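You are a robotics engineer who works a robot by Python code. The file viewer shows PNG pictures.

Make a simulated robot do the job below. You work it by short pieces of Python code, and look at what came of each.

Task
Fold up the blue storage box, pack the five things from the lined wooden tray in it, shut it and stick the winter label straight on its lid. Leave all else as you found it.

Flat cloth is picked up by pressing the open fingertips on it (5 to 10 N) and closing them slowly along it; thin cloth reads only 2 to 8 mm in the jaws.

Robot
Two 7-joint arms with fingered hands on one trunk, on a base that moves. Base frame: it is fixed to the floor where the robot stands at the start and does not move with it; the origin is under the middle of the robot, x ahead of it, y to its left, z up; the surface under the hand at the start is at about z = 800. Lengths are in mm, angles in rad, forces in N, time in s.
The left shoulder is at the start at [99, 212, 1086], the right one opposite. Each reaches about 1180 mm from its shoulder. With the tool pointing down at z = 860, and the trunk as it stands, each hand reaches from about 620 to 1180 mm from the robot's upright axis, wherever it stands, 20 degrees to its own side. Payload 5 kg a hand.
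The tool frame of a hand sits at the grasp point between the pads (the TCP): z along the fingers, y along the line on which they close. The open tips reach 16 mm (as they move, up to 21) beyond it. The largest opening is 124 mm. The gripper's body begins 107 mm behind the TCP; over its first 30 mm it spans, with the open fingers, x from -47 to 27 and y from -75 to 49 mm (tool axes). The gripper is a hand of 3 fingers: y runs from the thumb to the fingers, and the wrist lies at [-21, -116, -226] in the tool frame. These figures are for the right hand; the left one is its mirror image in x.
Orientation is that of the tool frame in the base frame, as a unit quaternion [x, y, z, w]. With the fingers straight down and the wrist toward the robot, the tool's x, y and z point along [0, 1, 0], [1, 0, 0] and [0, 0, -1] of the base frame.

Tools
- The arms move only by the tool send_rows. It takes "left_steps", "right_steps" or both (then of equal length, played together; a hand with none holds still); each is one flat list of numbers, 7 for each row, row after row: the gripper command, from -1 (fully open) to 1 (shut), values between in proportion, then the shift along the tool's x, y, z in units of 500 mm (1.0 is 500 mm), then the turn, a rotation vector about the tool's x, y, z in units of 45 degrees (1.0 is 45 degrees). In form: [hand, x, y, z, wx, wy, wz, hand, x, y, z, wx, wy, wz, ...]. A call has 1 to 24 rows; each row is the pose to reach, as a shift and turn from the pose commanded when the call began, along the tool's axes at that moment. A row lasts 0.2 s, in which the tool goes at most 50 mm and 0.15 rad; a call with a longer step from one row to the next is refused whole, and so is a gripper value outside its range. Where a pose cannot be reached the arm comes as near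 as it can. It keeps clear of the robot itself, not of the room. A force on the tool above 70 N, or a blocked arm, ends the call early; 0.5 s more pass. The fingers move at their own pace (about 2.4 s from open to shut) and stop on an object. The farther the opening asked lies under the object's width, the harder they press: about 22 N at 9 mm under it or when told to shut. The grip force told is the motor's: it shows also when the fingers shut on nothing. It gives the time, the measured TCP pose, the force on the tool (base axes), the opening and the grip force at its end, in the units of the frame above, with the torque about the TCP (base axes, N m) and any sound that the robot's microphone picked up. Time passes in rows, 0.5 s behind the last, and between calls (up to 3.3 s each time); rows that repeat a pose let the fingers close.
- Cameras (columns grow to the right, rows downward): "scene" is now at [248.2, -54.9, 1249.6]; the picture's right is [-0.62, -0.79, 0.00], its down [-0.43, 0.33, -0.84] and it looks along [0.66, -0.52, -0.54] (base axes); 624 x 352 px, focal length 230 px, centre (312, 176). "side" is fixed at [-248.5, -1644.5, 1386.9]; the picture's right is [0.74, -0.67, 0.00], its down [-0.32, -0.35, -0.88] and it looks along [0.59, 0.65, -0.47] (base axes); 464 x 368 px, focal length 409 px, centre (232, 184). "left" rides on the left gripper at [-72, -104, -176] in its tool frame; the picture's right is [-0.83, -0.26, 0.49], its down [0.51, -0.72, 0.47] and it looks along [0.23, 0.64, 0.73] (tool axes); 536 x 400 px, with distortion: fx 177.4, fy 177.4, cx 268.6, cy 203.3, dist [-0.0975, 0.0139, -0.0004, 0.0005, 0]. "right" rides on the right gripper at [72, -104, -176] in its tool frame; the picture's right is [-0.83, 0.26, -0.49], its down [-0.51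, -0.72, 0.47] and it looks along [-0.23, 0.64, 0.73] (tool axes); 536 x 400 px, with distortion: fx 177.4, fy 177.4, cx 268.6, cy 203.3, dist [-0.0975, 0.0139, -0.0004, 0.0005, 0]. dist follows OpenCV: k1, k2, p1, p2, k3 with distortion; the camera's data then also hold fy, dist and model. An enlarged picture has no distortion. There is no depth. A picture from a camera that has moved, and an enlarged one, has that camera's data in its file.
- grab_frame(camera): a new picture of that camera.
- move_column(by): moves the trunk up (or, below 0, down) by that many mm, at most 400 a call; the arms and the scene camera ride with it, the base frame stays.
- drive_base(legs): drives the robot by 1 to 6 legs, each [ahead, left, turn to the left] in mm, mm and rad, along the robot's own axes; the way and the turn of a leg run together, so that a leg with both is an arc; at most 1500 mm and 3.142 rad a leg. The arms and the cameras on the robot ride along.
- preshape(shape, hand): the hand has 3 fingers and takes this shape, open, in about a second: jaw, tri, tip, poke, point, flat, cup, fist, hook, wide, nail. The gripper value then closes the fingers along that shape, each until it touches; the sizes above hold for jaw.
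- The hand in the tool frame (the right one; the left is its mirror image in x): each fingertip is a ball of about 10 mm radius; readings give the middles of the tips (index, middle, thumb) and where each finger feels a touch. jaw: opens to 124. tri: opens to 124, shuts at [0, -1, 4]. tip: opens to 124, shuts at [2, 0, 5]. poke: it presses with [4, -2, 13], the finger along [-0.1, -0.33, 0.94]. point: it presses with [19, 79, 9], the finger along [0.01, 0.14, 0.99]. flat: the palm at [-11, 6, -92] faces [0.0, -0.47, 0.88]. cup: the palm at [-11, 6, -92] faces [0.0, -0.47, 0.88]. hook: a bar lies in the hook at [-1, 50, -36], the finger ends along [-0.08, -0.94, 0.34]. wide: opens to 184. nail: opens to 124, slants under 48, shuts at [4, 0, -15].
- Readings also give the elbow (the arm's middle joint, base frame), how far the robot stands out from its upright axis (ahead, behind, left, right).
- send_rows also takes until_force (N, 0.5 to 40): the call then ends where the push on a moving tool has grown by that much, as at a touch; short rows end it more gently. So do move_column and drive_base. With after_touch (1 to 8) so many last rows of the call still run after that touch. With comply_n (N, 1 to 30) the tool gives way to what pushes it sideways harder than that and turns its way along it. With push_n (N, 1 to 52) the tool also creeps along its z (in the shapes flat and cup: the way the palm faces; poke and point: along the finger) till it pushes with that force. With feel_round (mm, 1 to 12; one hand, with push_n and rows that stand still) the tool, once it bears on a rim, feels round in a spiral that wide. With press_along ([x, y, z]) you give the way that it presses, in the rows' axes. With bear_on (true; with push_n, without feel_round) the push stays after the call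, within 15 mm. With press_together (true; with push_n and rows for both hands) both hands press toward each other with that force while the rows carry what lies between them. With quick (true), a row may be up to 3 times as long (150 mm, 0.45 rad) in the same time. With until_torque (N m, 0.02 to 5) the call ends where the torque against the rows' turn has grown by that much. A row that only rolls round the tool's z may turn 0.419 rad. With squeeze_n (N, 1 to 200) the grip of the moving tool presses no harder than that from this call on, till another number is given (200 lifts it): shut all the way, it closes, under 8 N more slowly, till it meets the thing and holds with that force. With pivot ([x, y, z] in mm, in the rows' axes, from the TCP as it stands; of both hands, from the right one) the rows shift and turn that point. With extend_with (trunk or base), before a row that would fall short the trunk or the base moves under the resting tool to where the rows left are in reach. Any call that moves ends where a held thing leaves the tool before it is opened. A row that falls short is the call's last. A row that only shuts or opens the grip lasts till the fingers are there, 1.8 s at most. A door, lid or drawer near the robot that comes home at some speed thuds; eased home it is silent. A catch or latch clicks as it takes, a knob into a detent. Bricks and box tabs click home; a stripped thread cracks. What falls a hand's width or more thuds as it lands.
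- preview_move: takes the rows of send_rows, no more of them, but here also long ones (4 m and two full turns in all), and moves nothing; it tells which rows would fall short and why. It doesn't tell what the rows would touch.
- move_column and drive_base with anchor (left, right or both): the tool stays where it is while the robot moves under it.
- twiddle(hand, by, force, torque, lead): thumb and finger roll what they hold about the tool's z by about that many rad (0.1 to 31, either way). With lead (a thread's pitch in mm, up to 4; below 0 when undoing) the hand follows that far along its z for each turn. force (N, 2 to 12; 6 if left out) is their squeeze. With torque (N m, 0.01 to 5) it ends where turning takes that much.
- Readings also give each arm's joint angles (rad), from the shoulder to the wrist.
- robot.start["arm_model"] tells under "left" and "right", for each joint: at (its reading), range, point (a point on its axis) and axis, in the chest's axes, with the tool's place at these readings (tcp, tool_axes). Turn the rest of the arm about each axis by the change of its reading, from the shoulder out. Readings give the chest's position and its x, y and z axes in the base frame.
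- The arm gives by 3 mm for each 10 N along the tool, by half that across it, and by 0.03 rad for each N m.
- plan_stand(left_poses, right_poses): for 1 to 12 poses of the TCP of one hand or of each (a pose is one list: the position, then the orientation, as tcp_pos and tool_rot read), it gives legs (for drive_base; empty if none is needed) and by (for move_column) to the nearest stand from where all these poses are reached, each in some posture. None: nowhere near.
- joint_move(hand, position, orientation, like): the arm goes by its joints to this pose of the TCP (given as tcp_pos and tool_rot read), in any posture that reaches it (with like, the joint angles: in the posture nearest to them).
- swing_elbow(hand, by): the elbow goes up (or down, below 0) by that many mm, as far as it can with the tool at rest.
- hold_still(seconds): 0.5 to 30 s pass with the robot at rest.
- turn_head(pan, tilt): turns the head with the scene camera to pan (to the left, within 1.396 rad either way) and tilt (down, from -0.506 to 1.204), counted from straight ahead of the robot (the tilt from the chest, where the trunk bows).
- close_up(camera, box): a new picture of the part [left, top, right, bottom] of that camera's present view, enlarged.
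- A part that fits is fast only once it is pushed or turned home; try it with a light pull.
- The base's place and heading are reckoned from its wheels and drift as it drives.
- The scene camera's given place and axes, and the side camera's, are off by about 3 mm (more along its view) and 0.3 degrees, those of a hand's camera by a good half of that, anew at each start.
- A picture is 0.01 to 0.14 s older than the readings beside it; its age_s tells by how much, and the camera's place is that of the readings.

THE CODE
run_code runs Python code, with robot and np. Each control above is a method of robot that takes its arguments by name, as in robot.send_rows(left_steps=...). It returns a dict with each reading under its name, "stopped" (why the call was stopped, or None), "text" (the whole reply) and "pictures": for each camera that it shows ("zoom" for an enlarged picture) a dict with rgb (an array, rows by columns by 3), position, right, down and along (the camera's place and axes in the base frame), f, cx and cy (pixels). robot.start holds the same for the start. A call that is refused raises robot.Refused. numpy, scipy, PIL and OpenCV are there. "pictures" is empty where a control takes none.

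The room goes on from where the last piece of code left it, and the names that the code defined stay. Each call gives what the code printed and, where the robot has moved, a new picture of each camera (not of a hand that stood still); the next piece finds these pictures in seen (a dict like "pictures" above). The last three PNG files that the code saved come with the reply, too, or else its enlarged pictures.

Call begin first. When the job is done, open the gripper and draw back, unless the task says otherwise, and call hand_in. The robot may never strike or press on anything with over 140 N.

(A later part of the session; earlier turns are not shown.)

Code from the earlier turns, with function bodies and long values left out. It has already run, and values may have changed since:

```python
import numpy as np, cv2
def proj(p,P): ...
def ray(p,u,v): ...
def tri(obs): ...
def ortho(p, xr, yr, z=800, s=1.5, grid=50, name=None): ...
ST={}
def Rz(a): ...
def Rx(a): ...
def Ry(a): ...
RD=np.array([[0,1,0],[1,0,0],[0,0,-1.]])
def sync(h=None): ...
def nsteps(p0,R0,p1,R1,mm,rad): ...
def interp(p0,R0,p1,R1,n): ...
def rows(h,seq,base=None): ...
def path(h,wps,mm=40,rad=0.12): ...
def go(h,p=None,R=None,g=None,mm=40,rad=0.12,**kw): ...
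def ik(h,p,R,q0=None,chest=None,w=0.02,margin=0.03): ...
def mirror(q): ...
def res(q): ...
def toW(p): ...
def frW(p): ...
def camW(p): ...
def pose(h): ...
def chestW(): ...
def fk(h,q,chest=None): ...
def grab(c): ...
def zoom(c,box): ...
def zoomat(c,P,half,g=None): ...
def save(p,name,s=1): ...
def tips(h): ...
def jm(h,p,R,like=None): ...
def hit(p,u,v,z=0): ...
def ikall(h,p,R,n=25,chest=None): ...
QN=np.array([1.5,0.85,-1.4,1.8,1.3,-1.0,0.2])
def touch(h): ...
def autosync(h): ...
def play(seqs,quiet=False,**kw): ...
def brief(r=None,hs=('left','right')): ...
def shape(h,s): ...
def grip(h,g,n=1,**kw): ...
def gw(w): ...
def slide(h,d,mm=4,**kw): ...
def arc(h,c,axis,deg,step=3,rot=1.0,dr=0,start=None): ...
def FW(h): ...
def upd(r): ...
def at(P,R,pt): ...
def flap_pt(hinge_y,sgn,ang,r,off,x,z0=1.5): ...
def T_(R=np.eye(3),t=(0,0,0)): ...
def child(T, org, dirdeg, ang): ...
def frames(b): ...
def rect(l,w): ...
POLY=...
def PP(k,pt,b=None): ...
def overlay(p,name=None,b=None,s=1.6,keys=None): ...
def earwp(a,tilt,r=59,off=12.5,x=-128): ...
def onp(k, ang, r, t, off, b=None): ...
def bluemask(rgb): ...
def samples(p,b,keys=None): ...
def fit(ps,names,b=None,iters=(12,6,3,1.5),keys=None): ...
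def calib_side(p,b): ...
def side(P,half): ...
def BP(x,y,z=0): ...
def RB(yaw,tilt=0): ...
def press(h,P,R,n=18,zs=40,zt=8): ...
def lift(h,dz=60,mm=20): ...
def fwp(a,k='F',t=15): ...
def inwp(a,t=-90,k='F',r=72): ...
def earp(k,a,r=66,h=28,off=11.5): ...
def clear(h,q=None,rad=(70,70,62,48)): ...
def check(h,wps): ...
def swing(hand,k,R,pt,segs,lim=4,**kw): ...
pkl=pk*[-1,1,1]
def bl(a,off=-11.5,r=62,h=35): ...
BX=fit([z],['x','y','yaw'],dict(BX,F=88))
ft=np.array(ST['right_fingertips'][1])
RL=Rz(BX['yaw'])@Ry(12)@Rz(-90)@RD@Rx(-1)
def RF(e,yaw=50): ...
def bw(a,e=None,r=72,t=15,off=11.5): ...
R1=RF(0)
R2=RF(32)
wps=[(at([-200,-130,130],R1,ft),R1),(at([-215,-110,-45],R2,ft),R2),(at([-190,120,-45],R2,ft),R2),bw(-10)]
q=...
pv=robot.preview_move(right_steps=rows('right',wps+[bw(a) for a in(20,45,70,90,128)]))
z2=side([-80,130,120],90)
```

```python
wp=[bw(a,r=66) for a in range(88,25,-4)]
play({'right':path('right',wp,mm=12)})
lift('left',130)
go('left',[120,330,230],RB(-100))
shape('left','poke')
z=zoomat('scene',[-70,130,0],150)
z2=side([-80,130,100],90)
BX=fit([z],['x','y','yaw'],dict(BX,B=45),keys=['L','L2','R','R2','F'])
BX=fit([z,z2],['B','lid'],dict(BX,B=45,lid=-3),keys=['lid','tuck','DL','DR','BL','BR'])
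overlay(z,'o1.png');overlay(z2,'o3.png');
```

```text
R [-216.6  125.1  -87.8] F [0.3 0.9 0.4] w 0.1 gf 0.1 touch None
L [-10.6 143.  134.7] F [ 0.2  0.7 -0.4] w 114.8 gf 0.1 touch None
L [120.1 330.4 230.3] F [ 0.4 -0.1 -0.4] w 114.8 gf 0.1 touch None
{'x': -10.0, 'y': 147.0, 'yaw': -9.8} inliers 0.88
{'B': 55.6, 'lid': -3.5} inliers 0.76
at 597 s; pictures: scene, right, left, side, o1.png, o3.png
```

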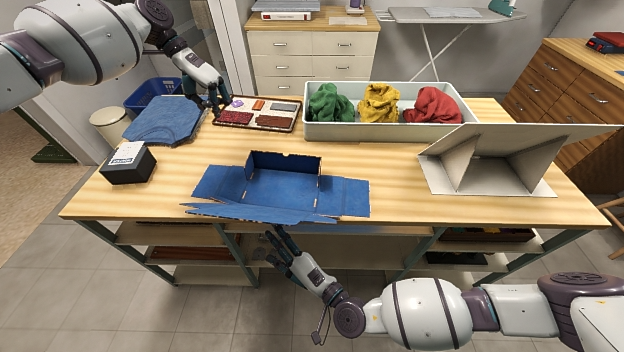

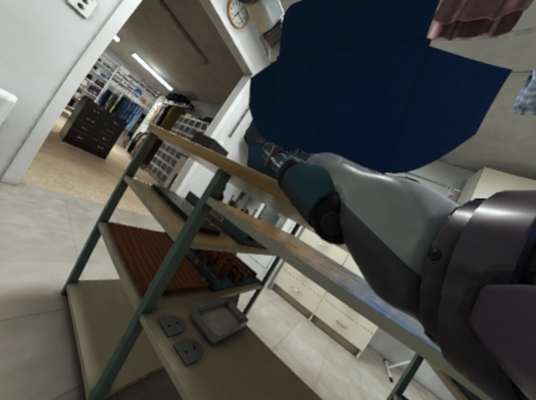

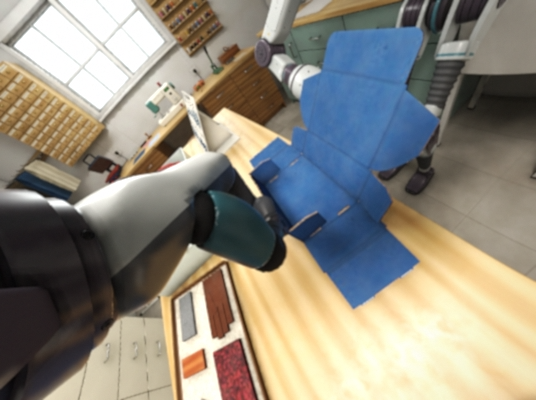

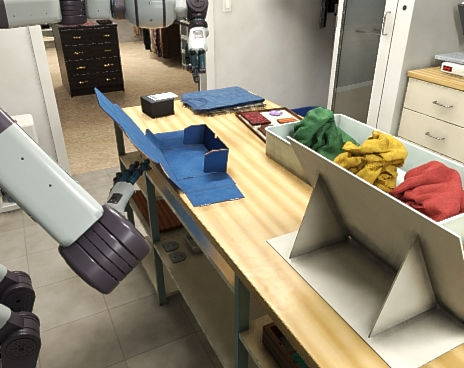

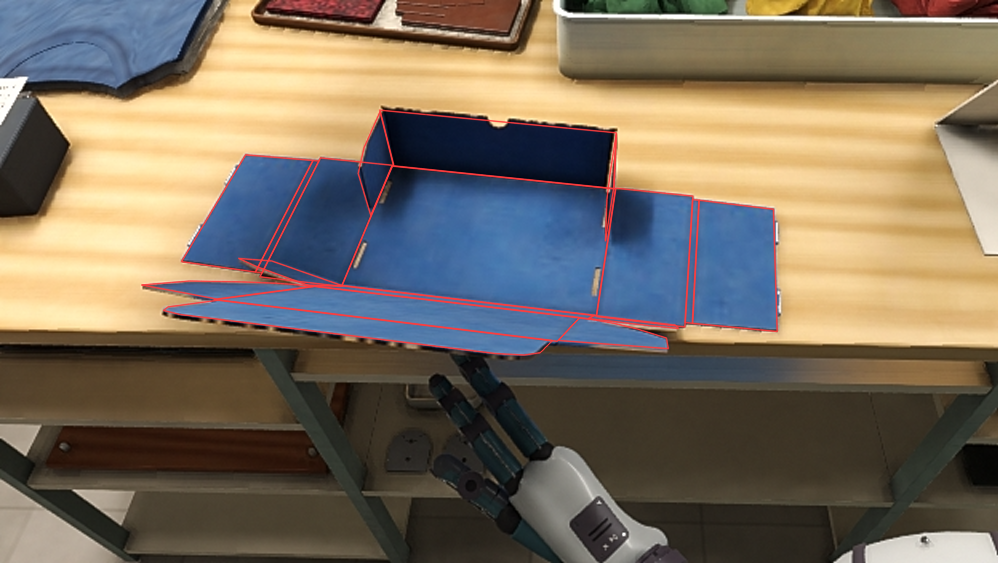

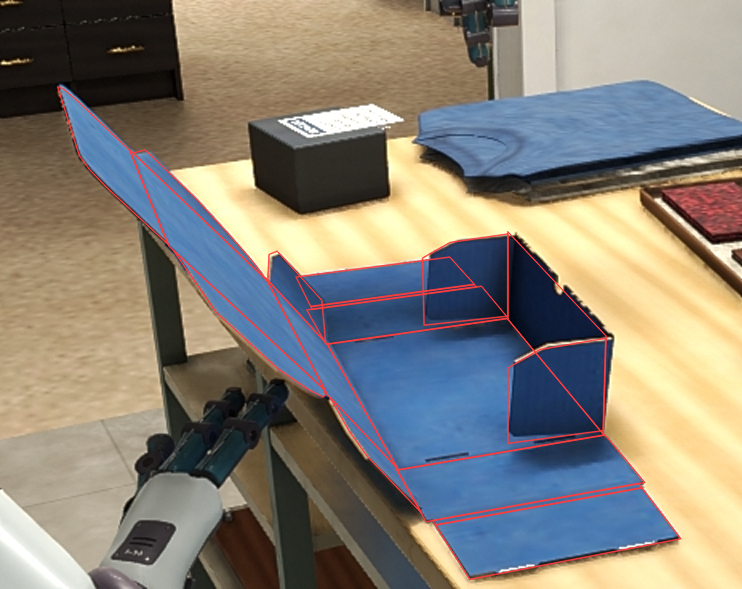

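```python
RL=Rz(BX['yaw'])@Ry(15)@Rz(-115)@RD@Rx(-12)
P=BP(82.5+14,-22,64)
check('left',[(at(P+[15,0,80],RL,pkl),RL),(at(P,RL,pkl),RL)])
play({'left':path('left',[(at(P+[15,0,80],RL,pkl),RL),(at(P+[15,0,0],RL,pkl),RL)],mm=25)+path('left',[(at(P+[15,0,0],RL,pkl),RL)])[-1:]})
go('left',at(P,RL,pkl),mm=3)
for a0,a1 in[(45,70),(73,90),(93,110)]:
    wp=[bw(a,r=60,t=20) for a in np.linspace(a0,a1,int((a1-a0)/3)+1)]
    r=play({'right':path('right',wp,mm=12)+[wp[-1]]*4});print(a1,FW('right').round(2),FW('left').round(1),tips('right')[1].round(),touch('left'))
    if np.linalg.norm(FW('right'))>9 or r['stopped']: break
z2=side([-40,130,120],80);overlay(z2,'o3.png',dict(BX,B=110));
```

```text
check left err 0 {'stand': 522, 'bin': 86, 'table': 162, 'disp': 324} [ 1.71  0.15 -1.59  0.36  2.38 -1.83 -1.82]
L [100.3 108.8 103. ] F [0.4 0.1 0.7] w 0.0 gf 0.1 touch None
L [ 89.9 107.9  66.8] F [-0.1  0.7 -0.1] w 0.0 gf 0.1 touch None
R [-207.    97.2  -35. ] F [-0.9  0.1 -1.2] w 0.1 gf 0.2 touch [None, [-116.8, 146.4, 70.9], None]
70 [-0.82  0.06 -0.7 ] [ 1.  -0.4  0.1] [-127.  145.   65.] [[77.0, 110.7, 63.9], None, None]
R [-198.1   87.5  -15.5] F [-6.8  0.8 -2.2] w 0.1 gf 0.0 touch [None, [-97.5, 147.8, 71.2], None]
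90 [-5.36  0.49 -2.32] [ 4.8 -0.8  0.5] [-110.  146.   65.] [[76.4, 107.5, 59.8], None, None]
R [-184.6   75.9    4.1] F [-7.9  1.1 -0.5] w 0.1 gf 0.1 touch [None, [-75.4, 144.5, 73.7], None]
110 [-7.62  1.01 -1.35] [ 7.1 -1.4  1.2] [-87. 143.  71.] [[75.7, 107.1, 59.8], None, None]
at 612 s; pictures: scene, right, left, side, o3.png
```

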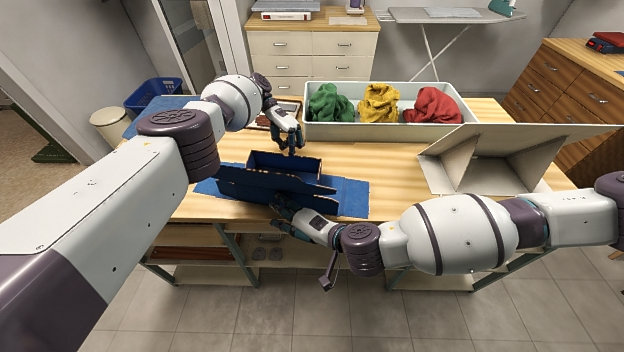

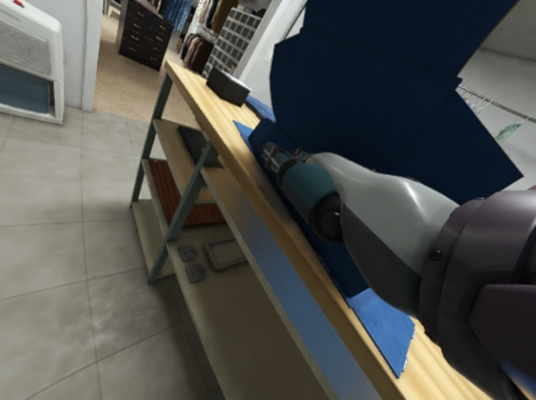

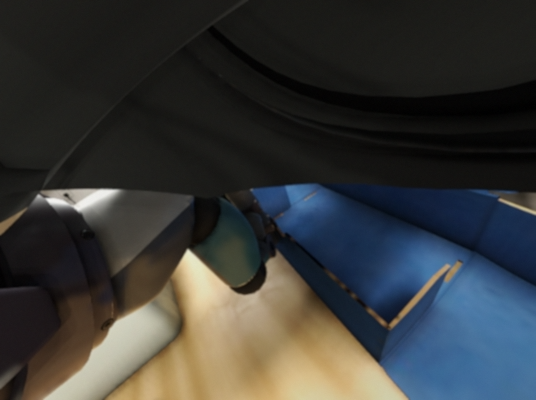

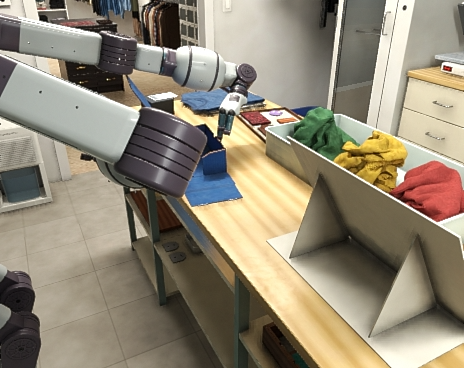

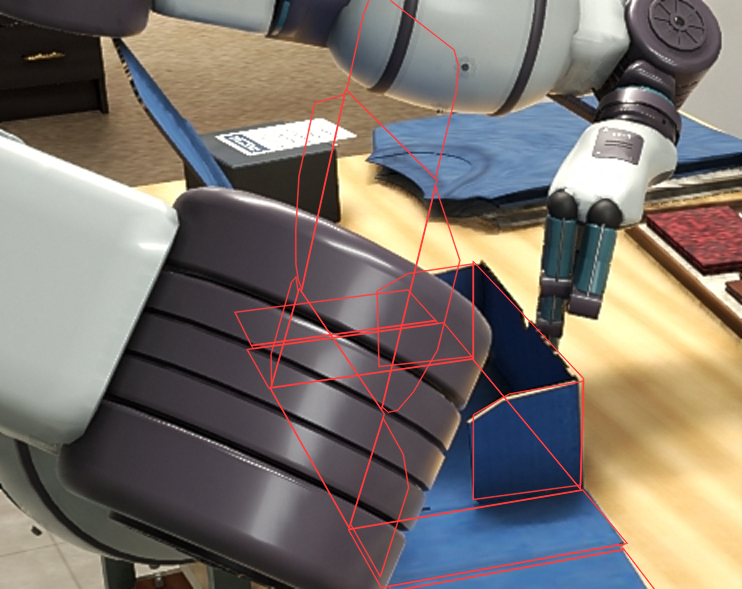

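```python
print(fk('left',ST['left_joint angles'])[2].round())
wp=[bw(a,r=60,t=20) for a in range(106,40,-4)]
play({'right':path('right',wp,mm=12)})
z=zoomat('scene',[-70,130,0],150)
z2=side([-80,130,100],90)
BX=fit([z],['x','y','yaw'],dict(BX,B=75,lid=-20),keys=['L','L2','R','R2','F'])
BX=fit([z2],['B','lid'],dict(BX,B=75,lid=-20),keys=['lid','tuck','DL','DR','BL','BR'])
overlay(z,'o1.png');overlay(z2,'o3.png');
```

```text
[[-643.  191.  480.]
 [-640.  274.  480.]
 [-502.  286.  442.]
 [-178.  279.  352.]
 [ -38.  284.  313.]
 [ 245.  219.  233.]
 [ 212.  187.  203.]]
R [-212.6  111.5  -72.6] F [ 0.8 -0.4 -0.7] w 0.1 gf 0.1 touch None
{'x': -5.5, 'y': 152.7, 'yaw': -9.7} inliers 0.55
{'B': 61.4, 'lid': -18.2} inliers 0.79
at 616 s; pictures: scene, right, side, o1.png, o3.png
```

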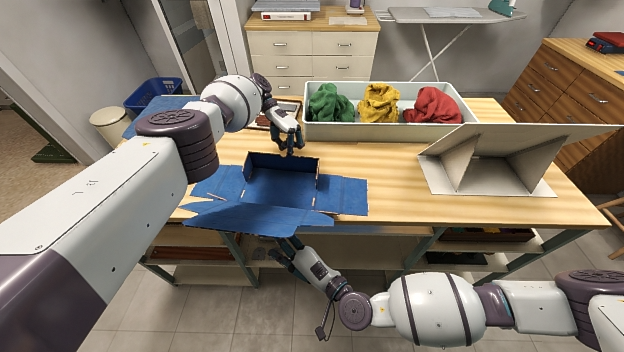

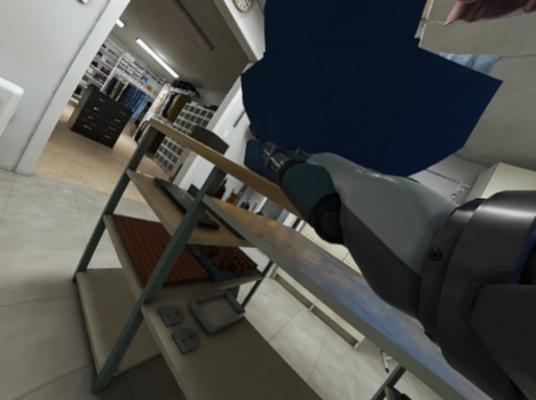

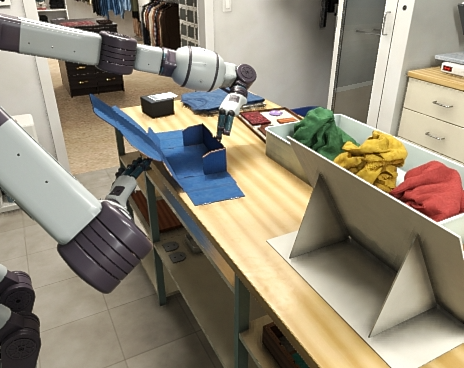

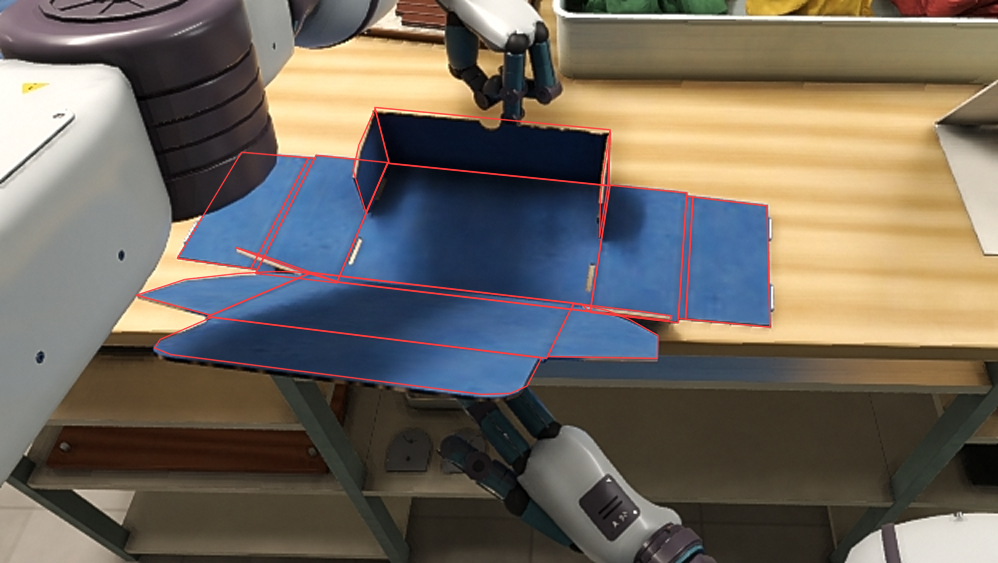

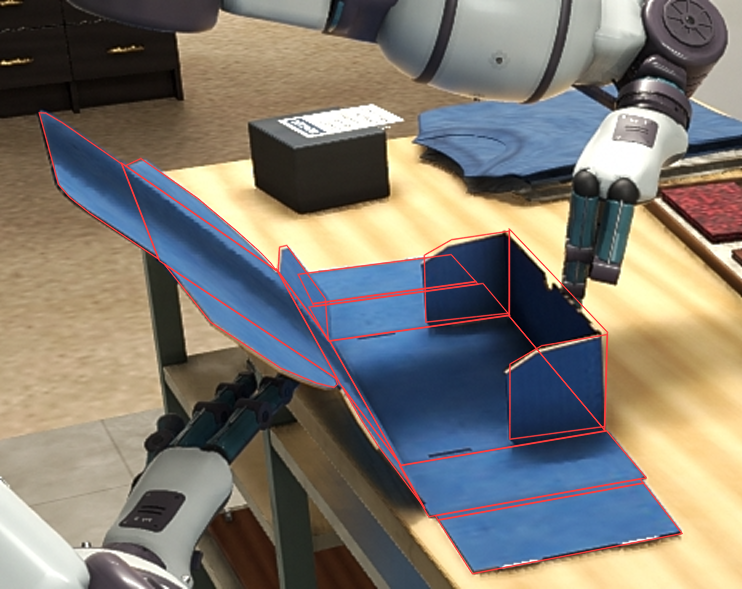

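```python
def panelpts(b,keys=('lid','tuck','DL','DR')):
    F=frames(b);out=[]
    for k in keys:
        q=np.array(POLY[k],float);c=q.mean(0)
        e=np.vstack([q[i]+(q[(i+1)%len(q)]-q[i])*t for i in range(len(q)) for t in np.linspace(0,1,8)])
        pts=np.vstack([c+(e-c)*s for s in (1,0.75,0.5,0.25)])
        out.append((np.c_[pts,np.zeros(len(pts)),np.ones(len(pts))]@F[k].T)[:,:3])
    return np.vstack(out)
def lidclear(h,q=None,b=None):
    q=ST[h+'_joint angles'] if q is None else q
    p,R,pts,_=fk(h,q);sx=1 if h=='right' else -1
    T=lambda x,y,z:p+R@np.array([x*sx,y,z],float)
    segs={'upper':(pts[1],pts[3],75),'fore':(pts[3],pts[5],72),'wrist':(pts[5],T(-21,-116,-226),48),'palm':(T(-21,-116,-226),T(-5,5,-105),36),'cam':(T(72,-104,-176),T(85,-112,-195),25)}
    L=panelpts(b or BX);out={}
    for n,(a,c,rr) in segs.items():
        P=a+(c-a)*np.linspace(0,1,20)[:,None]
        out[n]=int(np.linalg.norm(P[:,None]-L[None],axis=2).min()-rr)
    return out
print(lidclear('left',b=dict(BX,B=100)))
for yaw,roll,yy in[(-90,20,10),(-80,20,10),(-90,25,30),(-75,25,30)]:
    RL=Rz(BX['yaw'])@Ry(roll)@Rz(yaw)@RD
    P=BP(82.5+13,yy,62);q,ep,er=ik('left',at(P,RL,pkl),RL,QN)
    print(yaw,roll,yy,q.round(2),fk('left',q)[2][3].round(),[lidclear('left',q,dict(BX,B=B_)) for B_ in(100,128)])
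```

```text
{'upper': 22, 'fore': -59, 'wrist': 273, 'palm': 179, 'cam': 191}
-90 20 10 [ 1.64  0.36 -1.31  0.78  1.96 -1.58 -1.23] [-199.  397.  337.] [{'upper': 92, 'fore': -1, 'wrist': 242, 'palm': 183, 'cam': 157}, {'upper': 211, 'fore': -23, 'wrist': 106, 'palm': 95, 'cam': 20}]
-80 20 10 [ 1.63  0.43 -1.31  0.91  1.93 -1.47 -1.03] [-209.  428.  336.] [{'upper': 121, 'fore': 12, 'wrist': 223, 'palm': 183, 'cam': 140}, {'upper': 227, 'fore': -16, 'wrist': 86, 'palm': 91, 'cam': 0}]
-90 25 30 [ 1.66  0.3  -1.32  0.6   1.99 -1.69 -1.29] [-190.  367.  343.] [{'upper': 66, 'fore': -10, 'wrist': 258, 'palm': 190, 'cam': 176}, {'upper': 200, 'fore': -19, 'wrist': 128, 'palm': 104, 'cam': 46}]
-75 25 30 [ 1.64  0.42 -1.32  0.84  1.93 -1.51 -0.97] [-206.  422.  339.] [{'upper': 115, 'fore': 18, 'wrist': 232, 'palm': 191, 'cam': 153}, {'upper': 224, 'fore': -4, 'wrist': 100, 'palm': 101, 'cam': 14}]
at 616 s; pictures: none, as the robot has not moved
```

```python
for yaw,roll,yy in[(-85,15,95),(-75,15,95),(-70,20,95)]:
    RL=Rz(BX['yaw'])@Ry(roll)@Rz(yaw)@RD
    P=BP(82.5+13,yy,62);q,ep,er=ik('left',at(P,RL,pkl),RL,QN)
    print(yaw,roll,yy,q.round(2),fk('left',q)[2][3].round(),[lidclear('left',q,dict(BX,B=B_)) for B_ in(100,128)])
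for yaw,roll,xx,yy in[(-90,8,48,30),(-90,12,45,30),(-100,10,42,30)]:
    RL=Rz(BX['yaw'])@Ry(roll)@Rz(yaw)@RD
    P=BP(xx,yy,17);q,ep,er=ik('left',P,RL,QN)
    print(yaw,roll,yy,q.round(2),fk('left',q)[2][3].round(),[lidclear('left',q,dict(BX,B=B_)) for B_ in(100,128)])
```

```text
-85 15 95 [ 1.63  0.51 -1.29  0.87  1.94 -1.51 -1.25] [-222.  463.  342.] [{'upper': 157, 'fore': 45, 'wrist': 218, 'palm': 174, 'cam': 135}, {'upper': 252, 'fore': 46, 'wrist': 115, 'palm': 84, 'cam': 60}]
-75 15 95 [ 1.62  0.57 -1.29  0.99  1.9  -1.4  -1.06] [-235.  490.  341.] [{'upper': 181, 'fore': 49, 'wrist': 200, 'palm': 175, 'cam': 121}, {'upper': 272, 'fore': 50, 'wrist': 101, 'palm': 78, 'cam': 41}]
-70 20 95 [ 1.63  0.55 -1.31  0.94  1.9  -1.42 -0.96] [-228.  479.  343.] [{'upper': 172, 'fore': 49, 'wrist': 209, 'palm': 183, 'cam': 133}, {'upper': 264, 'fore': 48, 'wrist': 107, 'palm': 88, 'cam': 36}]
-90 8 30 [ 1.53  0.61 -1.31  1.22  1.89 -1.3  -1.21] [-256.  505.  308.] [{'upper': 191, 'fore': -10, 'wrist': 140, 'palm': 103, 'cam': 52}, {'upper': 284, 'fore': -19, 'wrist': 24, 'palm': 31, 'cam': -6}]
-90 12 30 [ 1.54  0.58 -1.32  1.16  1.91 -1.36 -1.2 ] [-249.  493.  308.] [{'upper': 179, 'fore': -10, 'wrist': 151, 'palm': 107, 'cam': 64}, {'upper': 273, 'fore': -17, 'wrist': 36, 'palm': 42, 'cam': -15}]
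-100 10 30 [ 1.54  0.55 -1.32  1.13  1.93 -1.44 -1.37] [-244.  482.  308.] [{'upper': 169, 'fore': -11, 'wrist': 160, 'palm': 100, 'cam': 74}, {'upper': 263, 'fore': -18, 'wrist': 43, 'palm': 36, 'cam': -21}]
at 616 s; pictures: none, as the robot has not moved
```

```python
sync('left');slide('left',[20,0,10],mm=10)
RL=Rz(BX['yaw'])@Ry(15)@Rz(-80)@RD
P=BP(82.5+13,95,64)
play({'left':path('left',[(at(P+[25,0,20],RL,pkl),RL),(at(P+[15,0,0],RL,pkl),RL)],mm=25)})
go('left',at(P,RL,pkl),mm=3)
print([lidclear('left',b=dict(BX,B=B_)) for B_ in(100,128)])
go('right',*bw(40,r=60,t=-88),mm=20)
for a0,a1 in[(45,90),(93,108),(111,122)]:
    wp=[bw(a,r=60,t=-88) for a in np.linspace(a0,a1,int((a1-a0)/3)+1)]
    r=play({'right':path('right',wp,mm=12)+[wp[-1]]*4});print(a1,FW('right').round(2),FW('left').round(1),tips('right')[1].round(),touch('left'))
    if np.linalg.norm(FW('right'))>8 or r['stopped']: break
z2=side([-40,130,120],80);overlay(z2,'o3.png',dict(BX,B=a1));
```

```text
L [ 94.6 108.5  70.4] F [ 0.9  0.3 -0.2] w 0.0 gf 0.0 touch None
L [125.5 233.   69. ] F [-0.5 -0.   0.1] w 0.0 gf 0.1 touch None
L [108.5 233.4  67.3] F [0.2 0.5 0. ] w 0.0 gf 0.1 touch None
[{'upper': 184, 'fore': 73, 'wrist': 209, 'palm': 175, 'cam': 128}, {'upper': 282, 'fore': 55, 'wrist': 109, 'palm': 82, 'cam': 51}]
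R [-188.3  228.5  -74.3] F [ 0.1 -0.2  0.7] w 0.1 gf 0.1 touch None
R [-174.1  198.9  -13.3] F [-2.  -0.5 -1.6] w 0.1 gf 0.0 touch [None, [-74.4, 257.4, 73.6], None]
90 [-1.32  0.01 -0.57] [ 1.6 -0.2  0.1] [-87. 255.  71.] [[95.4, 233.6, 64.3], None, None]
R [-163.7  189.1    3.6] F [-2.9  0.7 -0.1] w 0.1 gf 0.1 touch [None, [-54.6, 256.1, 73.3], None]
108 [-2.28  0.72  0.42] [2.4 0.1 1.2] [-67. 252.  73.] [[96.8, 232.9, 63.6], None, None]
R [-154.6  183.2   15.1] F [-2.7  1.   1.4] w 0.1 gf 0.1 touch [None, [-39.5, 254.0, 69.7], None]
122 [-2.96 -0.24  2.37] [ 2.9 -0.6  1.6] [-53. 251.  70.] [[96.4, 231.2, 64.6], None, None]
at 630 s; pictures: scene, right, left, side, o3.png
```

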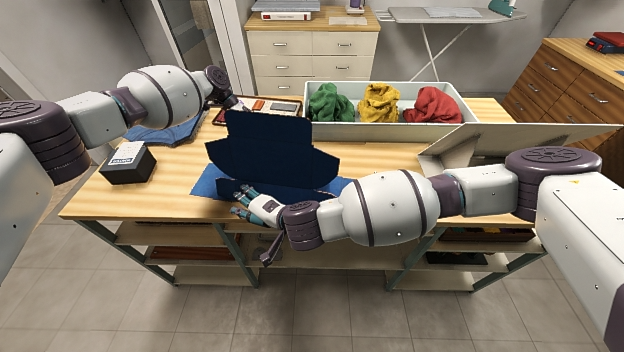

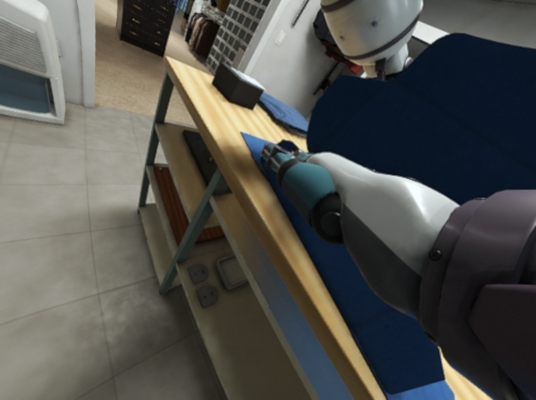

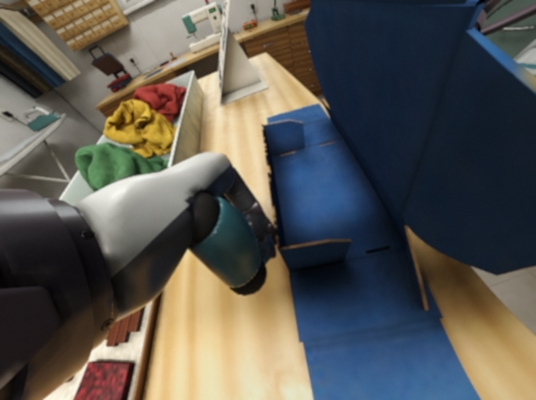

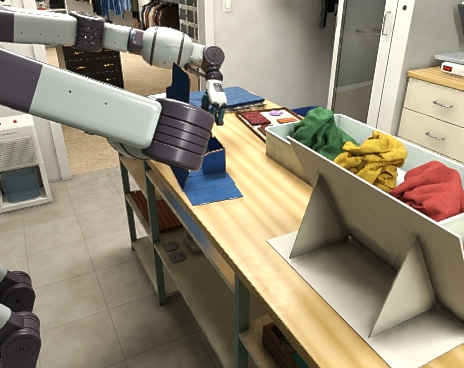

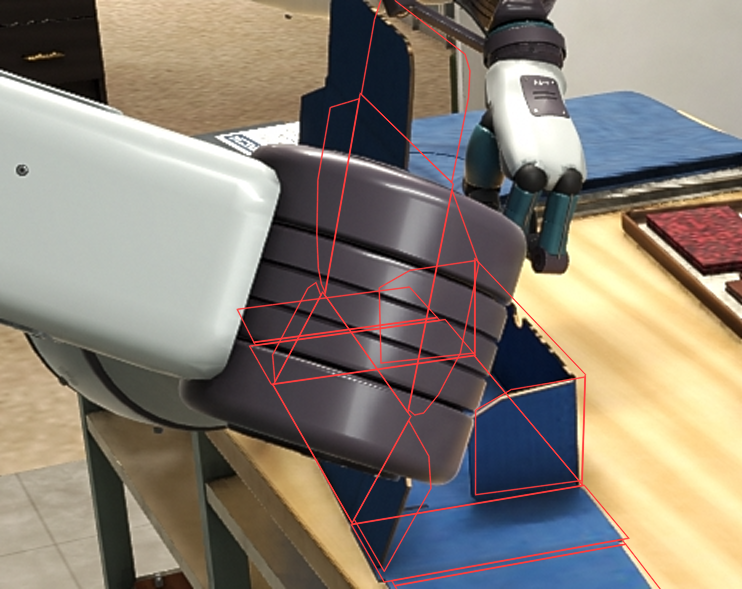

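```python
def toB(P): return Rz(-BX['yaw'])@(np.array(P,float)-[BX['x'],BX['y'],0])
def bang():
    t=[x for x in (touch('right') or []) if x]
    if not t: return None
    q=toB(t[0]);return round(float(np.degrees(np.arctan2(q[2]-1.8,-(q[0]+82.5)))+1.2),1)
for a0,a1 in[(124,131),(133,139)]:
    wp=[bw(a,r=58,t=-88) for a in np.linspace(a0,a1,int((a1-a0)/3)+1)]
    r=play({'right':path('right',wp,mm=12)+[wp[-1]]*4});print(a1,bang(),FW('right').round(2),FW('left').round(1))
    if np.linalg.norm(FW('right'))>8 or r['stopped']: break
wp=[bw(a,r=60,t=-88) for a in range(135,55,-4)]
play({'right':path('right',wp,mm=12)})
sync('left');slide('left',[25,0,15],mm=10)
z=zoomat('left',[-20,140,60],200)
z2=side([-80,130,100],90)
BX=fit([z2],['B','lid'],dict(BX,B=90,lid=-20),keys=['lid','tuck','DL','DR','BL','BR'])
overlay(z,'o1.png');overlay(z2,'o3.png');
```

```text
R [-147.5  180.6   13.9] F [-2.5 -0.1  1.6] w 0.1 gf 0.1 touch [None, [-31.1, 253.3, 62.7], None]
131 124.7 [-2.54  0.54  1.98] [ 2.6 -0.7 -0.8]
R [-142.5  177.9    9.5] F [-2.6  0.4  0.5] w 0.1 gf 0.1 touch [None, [-27.2, 248.7, 55.0], None]
139 131.4 [-2.65  0.74  1.38] [ 2.2 -0.5 -1.1]
R [-187.5  216.2  -47.5] F [-0.1  0.3 -0.3] w 0.1 gf 0.0 touch None
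L [134.  232.5  82.7] F [-0.3 -0.7  0.4] w 0.0 gf 0.1 touch None
{'B': 91.8, 'lid': -16.5} inliers 0.58
at 639 s; pictures: scene, right, left, side, o1.png, o3.png
```

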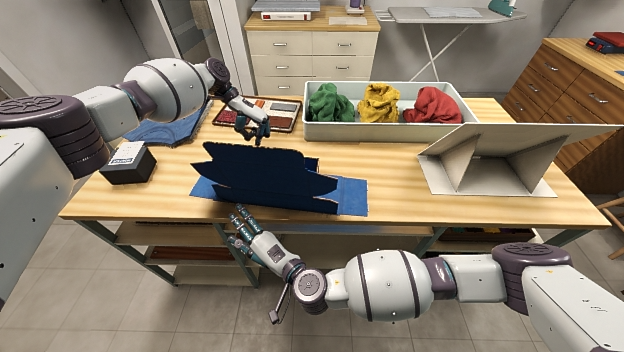

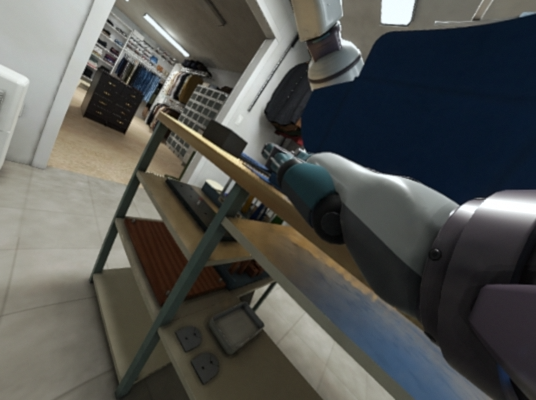

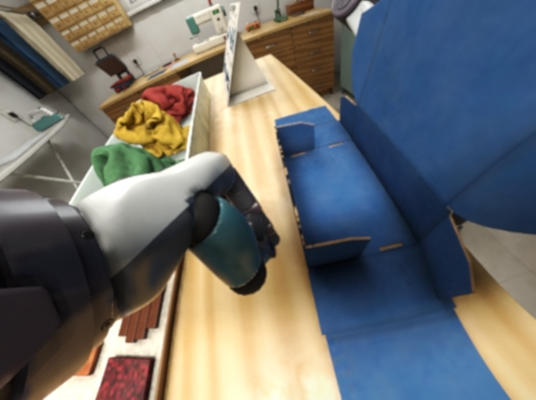

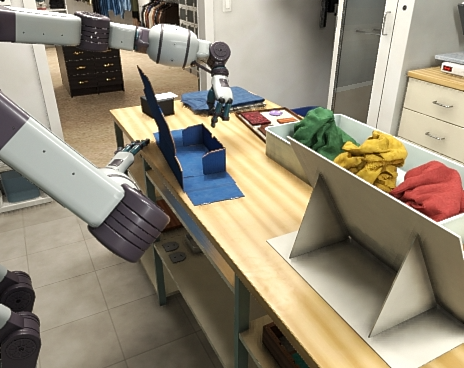

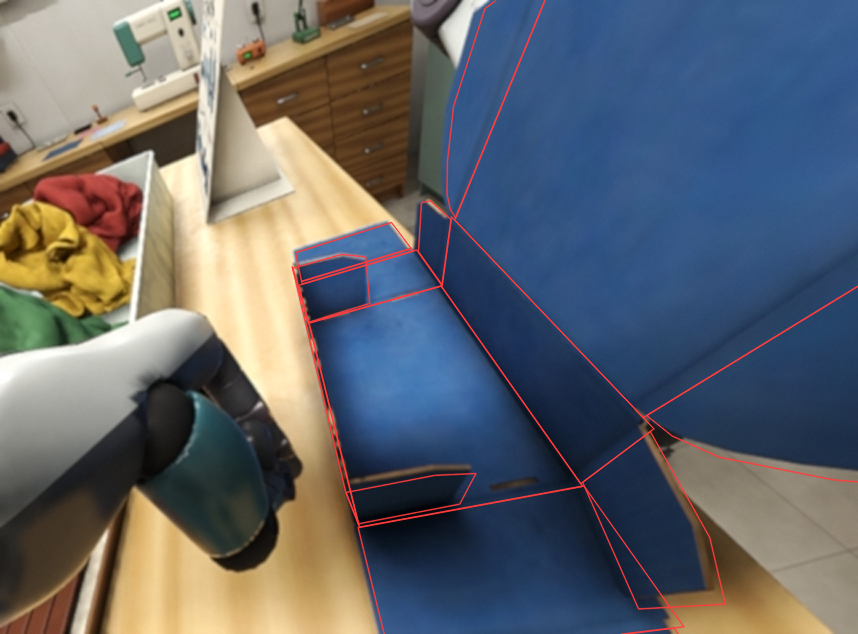

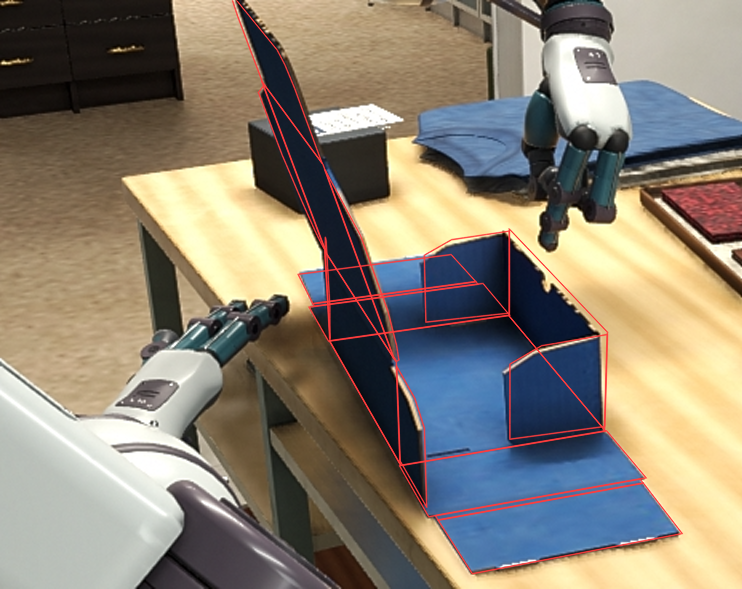

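```python
BX.update(F=93,BL=8)
play({'left':path('left',[([110,260,200],RB(-100))],mm=25)})
shape('left','jaw')
z=zoomat('scene',[-70,130,0],150)
BX=fit([z],['x','y','yaw'],keys=['L','L2','R','R2']);overlay(z,'o1.png')
RL=RB(-125,-1)
wps=[(BP(5,25,150),RL),(BP(5,25,30),RL),(BP(-17,25,24),RL)]
q=np.array(ST['left_joint angles'])
for s in wps:
    q,ep,er=ik('left',s[0],s[1],q);print(q.round(2),ep,fk('left',q)[2][3].round(),lidclear('left',q))
```

```text
L [109.8 259.  199.6] F [ 0.5 -0.7  0.3] w 0.0 gf 0.2 touch None
{'x': -4.9, 'y': 153.3, 'yaw': -10.0} inliers 0.94
[ 1.86  0.66 -1.6   1.39  2.16 -1.48 -1.65] 0.0004499604939185593 [-235.  527.  429.] {'upper': 219, 'fore': 75, 'wrist': 190, 'palm': 91, 'cam': 125}
[ 1.72  0.61 -1.64  1.29  2.1  -1.39 -1.77] 0.14989556134752519 [-234.  507.  373.] {'upper': 184, 'fore': 29, 'wrist': 160, 'palm': 61, 'cam': 88}
[ 1.72  0.65 -1.65  1.37  2.09 -1.36 -1.75] 0.0012315095034588024 [-244.  523.  372.] {'upper': 202, 'fore': 20, 'wrist': 137, 'palm': 38, 'cam': 65}
at 642 s; pictures: scene, left, side, o1.png
```

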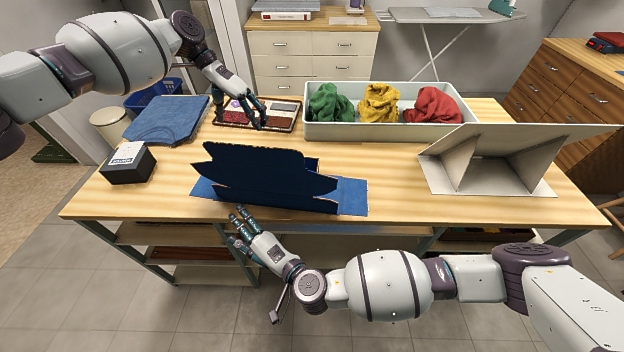

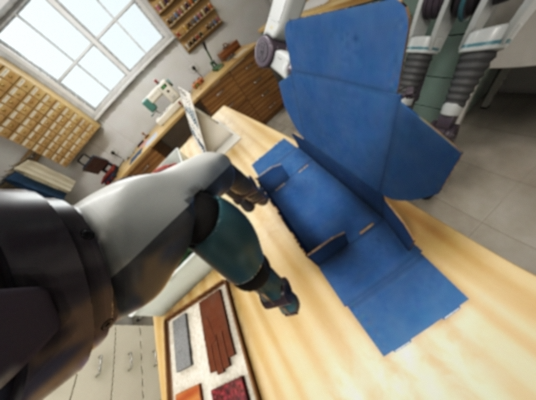

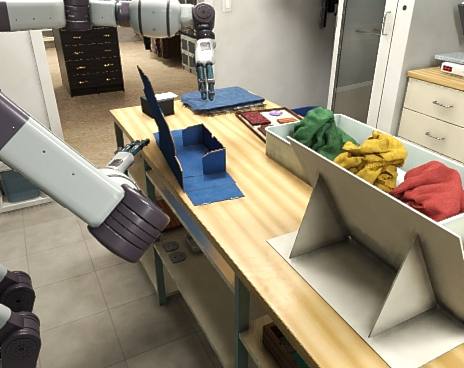

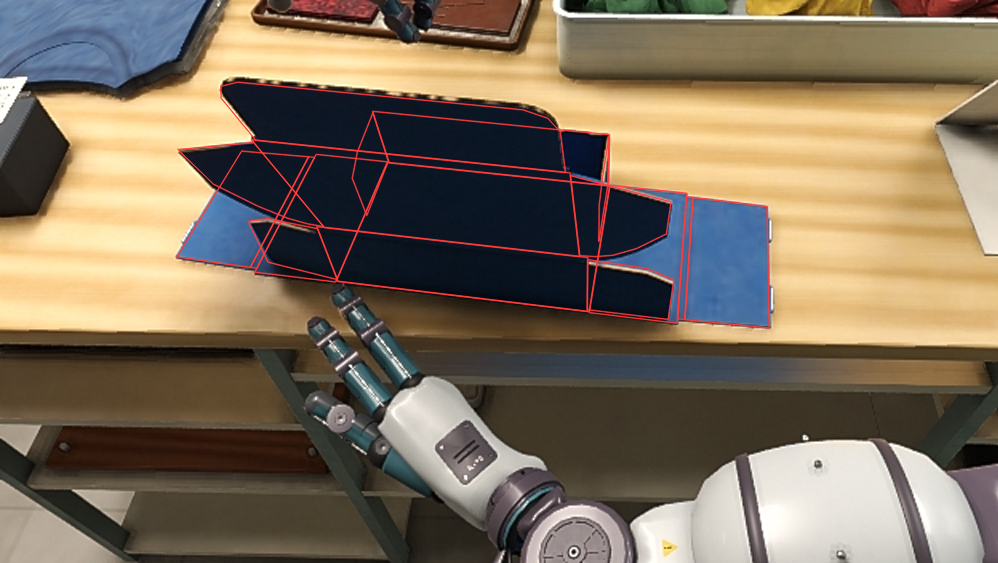

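```python
play({'left':path('left',wps[:1])})
r=upd(robot.swing_elbow(hand='left',by=90));sync('left')
go('left',*wps[1],mm=15,until_force=4);print(lidclear('left'))
go('left',*wps[2],mm=4)
press('left',BP(-17,25),RL,n=22,zs=24)
p,R=pose('left');sync('left')
s=arc('left',[p[0],p[1],3],R[:,1]*[1,1,0],12,step=1.5)
print('top goes',(-s[-1][1][:,2]).round(2))
play({'left':s+[s[-1]]*4},push_n=22,bear_on=True);print(lidclear('left'))
z=zoomat('scene',[-70,130,0],150);z2=side([-80,130,100],90)
BX=fit([z],['x','y','yaw'],keys=['L','L2','R','R2'])
BX=fit([z,z2],['B','lid'],dict(BX,B=84),keys=['lid','tuck','DL','DR','BL','BR'])
overlay(z,'o1.png');overlay(z2,'o3.png');
```

```text
L [  4.8 177.4 151.2] F [ 0.1 -0.4 -0.2] w 118.9 gf 0.1 touch None
L [  3.1 177.5  30.6] F [-0.3  0.3 -0.1] w 118.9 gf 0.1 touch None
{'upper': 189, 'fore': 40, 'wrist': 159, 'palm': 60, 'cam': 88}
L [-18.1 179.8  25.1] F [-0.4 -0.2 -0.5] w 118.9 gf 0.2 touch None
L [-16.9 181.2  16.5] F [ 1.6  5.  20.6] w 118.3 gf 0.1 touch [None, [-63.0, 120.5, 2.6], [34.6, 233.1, 3.4]]
top goes [-0.13  0.18  0.98]
L [-19.3 183.3  15. ] F [ 1.3  4.6 21.6] w 115.3 gf 0.0 touch [[-75.2, 138.2, 3.7], [-64.3, 121.4, 2.1], [36.1, 240.2, 2.9]]
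{'upper': 246, 'fore': 20, 'wrist': 95, 'palm': 16, 'cam': 25}
{'x': -5.2, 'y': 153.1, 'yaw': -10.0} inliers 0.93
{'B': 88.7, 'lid': -16.1} inliers 0.54
at 660 s; pictures: scene, left, side, o1.png, o3.png
```

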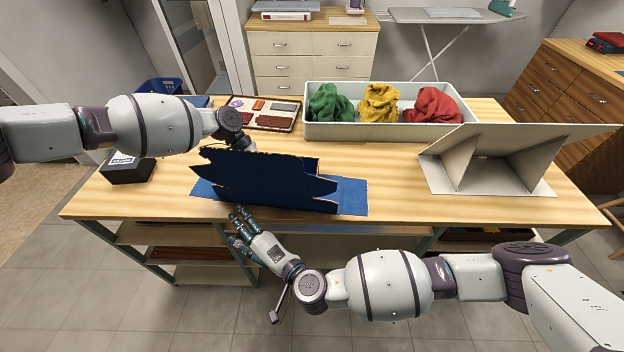

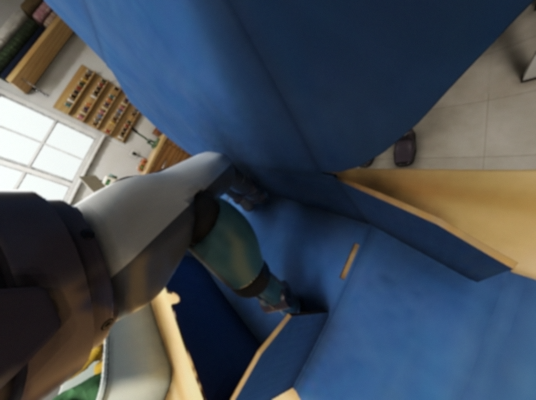

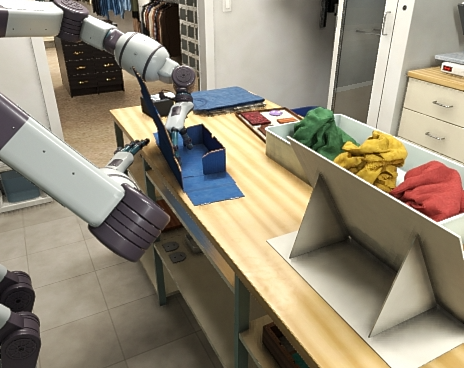

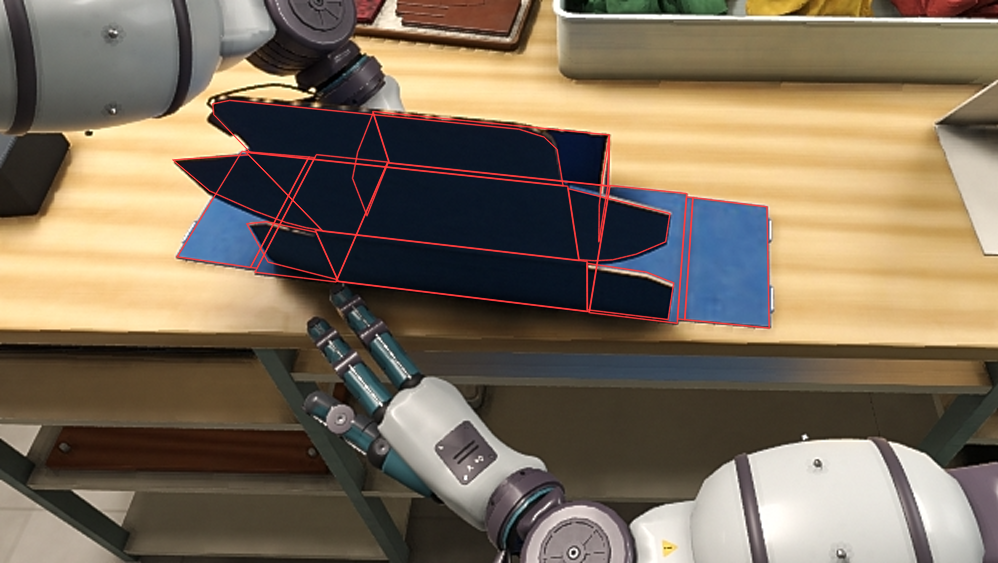

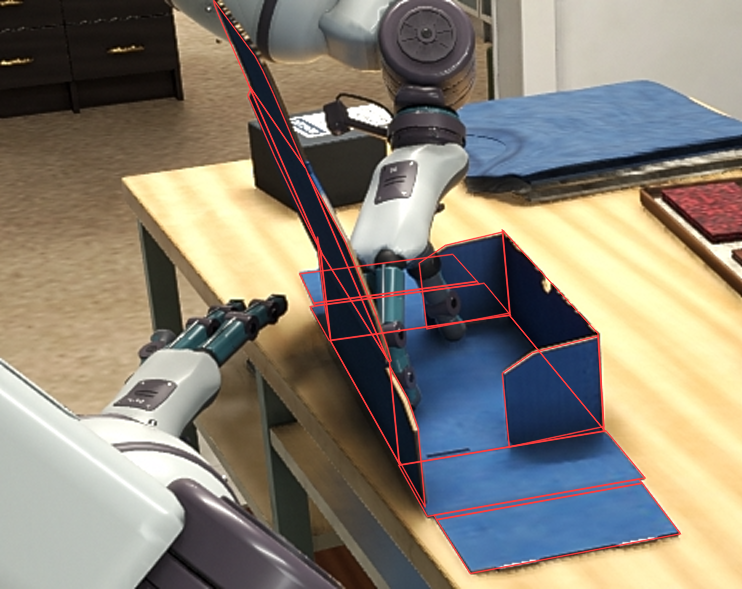

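```python
p,R=pose('left');sync('left')
s=arc('left',[p[0],p[1],3],R[:,1]*[1,1,0],7,step=1.5)
play({'left':s+[s[-1]]*4},push_n=22,bear_on=True);print(lidclear('left'))
z=zoomat('scene',[-70,130,0],150);z2=side([-80,130,100],90)
BX=fit([z,z2],['B'],dict(BX,B=84),keys=['lid','tuck','DL','DR','BL','BR'])
def flatear(hand,k,a,yaw,e,tipsT,r=68,h=24,off=12):
    R=RB(yaw,-(e+28));sg={'BL':1,'BR':-1}[k]
    T=frames(dict(BX,**{k:a}))[k];n=-T[:3,2]
    P=at(onp(k,a,r,sg*h,off),R,tipsT[1])
    d=((P+R@tipsT[0])-T[:3,3])@n
    if d<off: P=P+n*(off-d)
    return (P,R)
tR=np.array(ST['right_fingertips'])
def br(a): return flatear('right','BR',a,np.interp(a,[0,60,125],[35,55,75]),-22,tR)
wps=[(br(-15)[0]+[-40,0,40],br(-15)[1])]+[br(a) for a in(-15,0,30,60,90,125)]
q=np.array(ST['right_joint angles'])
for s in wps:
    q,ep,er=ik('right',s[0],s[1],q);print(q.round(2),round(ep,1),fk('right',q)[2][3].round(),lidclear('right',q),clear('right',q),[toB(s[0]+s[1]@t).round() for t in tR])
```

```text
L [-22.3 181.9  16.6] F [-0.9  0.7 24.8] w 113.3 gf 0.0 touch [[-84.4, 134.4, 4.8], None, [34.3, 238.3, 3.8]]
{'upper': 258, 'fore': 12, 'wrist': 81, 'palm': 8, 'cam': 15}
{'B': 80.0} inliers 0.56
[ 1.2   1.08 -1.6   2.48  0.1  -1.06  1.21] 31.5 [-490. -561.  298.] {'upper': 454, 'fore': 176, 'wrist': 200, 'palm': 106, 'cam': 219} {'stand': 319, 'bin': 562, 'table': 266, 'disp': 775} [array([-183., -176.,   65.]), array([-155., -195.,   60.]), array([-247., -178.,   87.])]
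[ 1.19  1.05 -1.6   2.43  0.06 -1.06  1.22] 0.0 [-483. -554.  287.] {'upper': 454, 'fore': 163, 'wrist': 187, 'palm': 99, 'cam': 208} {'stand': 311, 'bin': 549, 'table': 246, 'disp': 761} [array([-144., -170.,   25.]), array([-115., -188.,   20.]), array([-208., -171.,   47.])]
[ 1.22  1.07 -1.59  2.41  0.1  -1.03  1.2 ] 0.0 [-482. -557.  296.] {'upper': 454, 'fore': 154, 'wrist': 178, 'palm': 89, 'cam': 193} {'stand': 299, 'bin': 533, 'table': 235, 'disp': 759} [array([-127., -175.,   28.]), array([ -98., -194.,   23.]), array([-191., -176.,   50.])]
[ 1.35  1.12 -1.62  2.31  0.32 -0.77  0.96] 0.0 [-479. -572.  336.] {'upper': 455, 'fore': 142, 'wrist': 166, 'palm': 71, 'cam': 167} {'stand': 244, 'bin': 475, 'table': 197, 'disp': 779} [array([ -95., -177.,   34.]), array([ -63., -190.,   30.]), array([-157., -189.,   57.])]
[ 1.51  1.1  -1.71  2.19  0.6  -0.59  0.66] 0.0 [-451. -567.  362.] {'upper': 454, 'fore': 131, 'wrist': 155, 'palm': 58, 'cam': 143} {'stand': 185, 'bin': 412, 'table': 166, 'disp': 783} [array([ -68., -162.,   39.]), array([ -35., -170.,   35.]), array([-127., -185.,   62.])]
[ 1.67  1.03 -1.84  2.07  0.91 -0.47  0.34] 0.2 [-410. -551.  386.] {'upper': 451, 'fore': 121, 'wrist': 145, 'palm': 50, 'cam': 124} {'stand': 141, 'bin': 360, 'table': 148, 'disp': 776} [array([ -54., -138.,   42.]), array([ -20., -140.,   37.]), array([-109., -170.,   64.])]
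[ 1.86  0.92 -2.03  1.95  1.37 -0.34 -0.13] 0.0 [-359. -522.  426.] {'upper': 443, 'fore': 119, 'wrist': 143, 'palm': 48, 'cam': 113} {'stand': 102, 'bin': 308, 'table': 141, 'disp': 763} [array([ -50., -113.,   43.]), array([ -16., -109.,   38.]), array([ -98., -155.,   65.])]
at 666 s; pictures: scene, left, side, 490_zoom.png, 492_zoom.png
```

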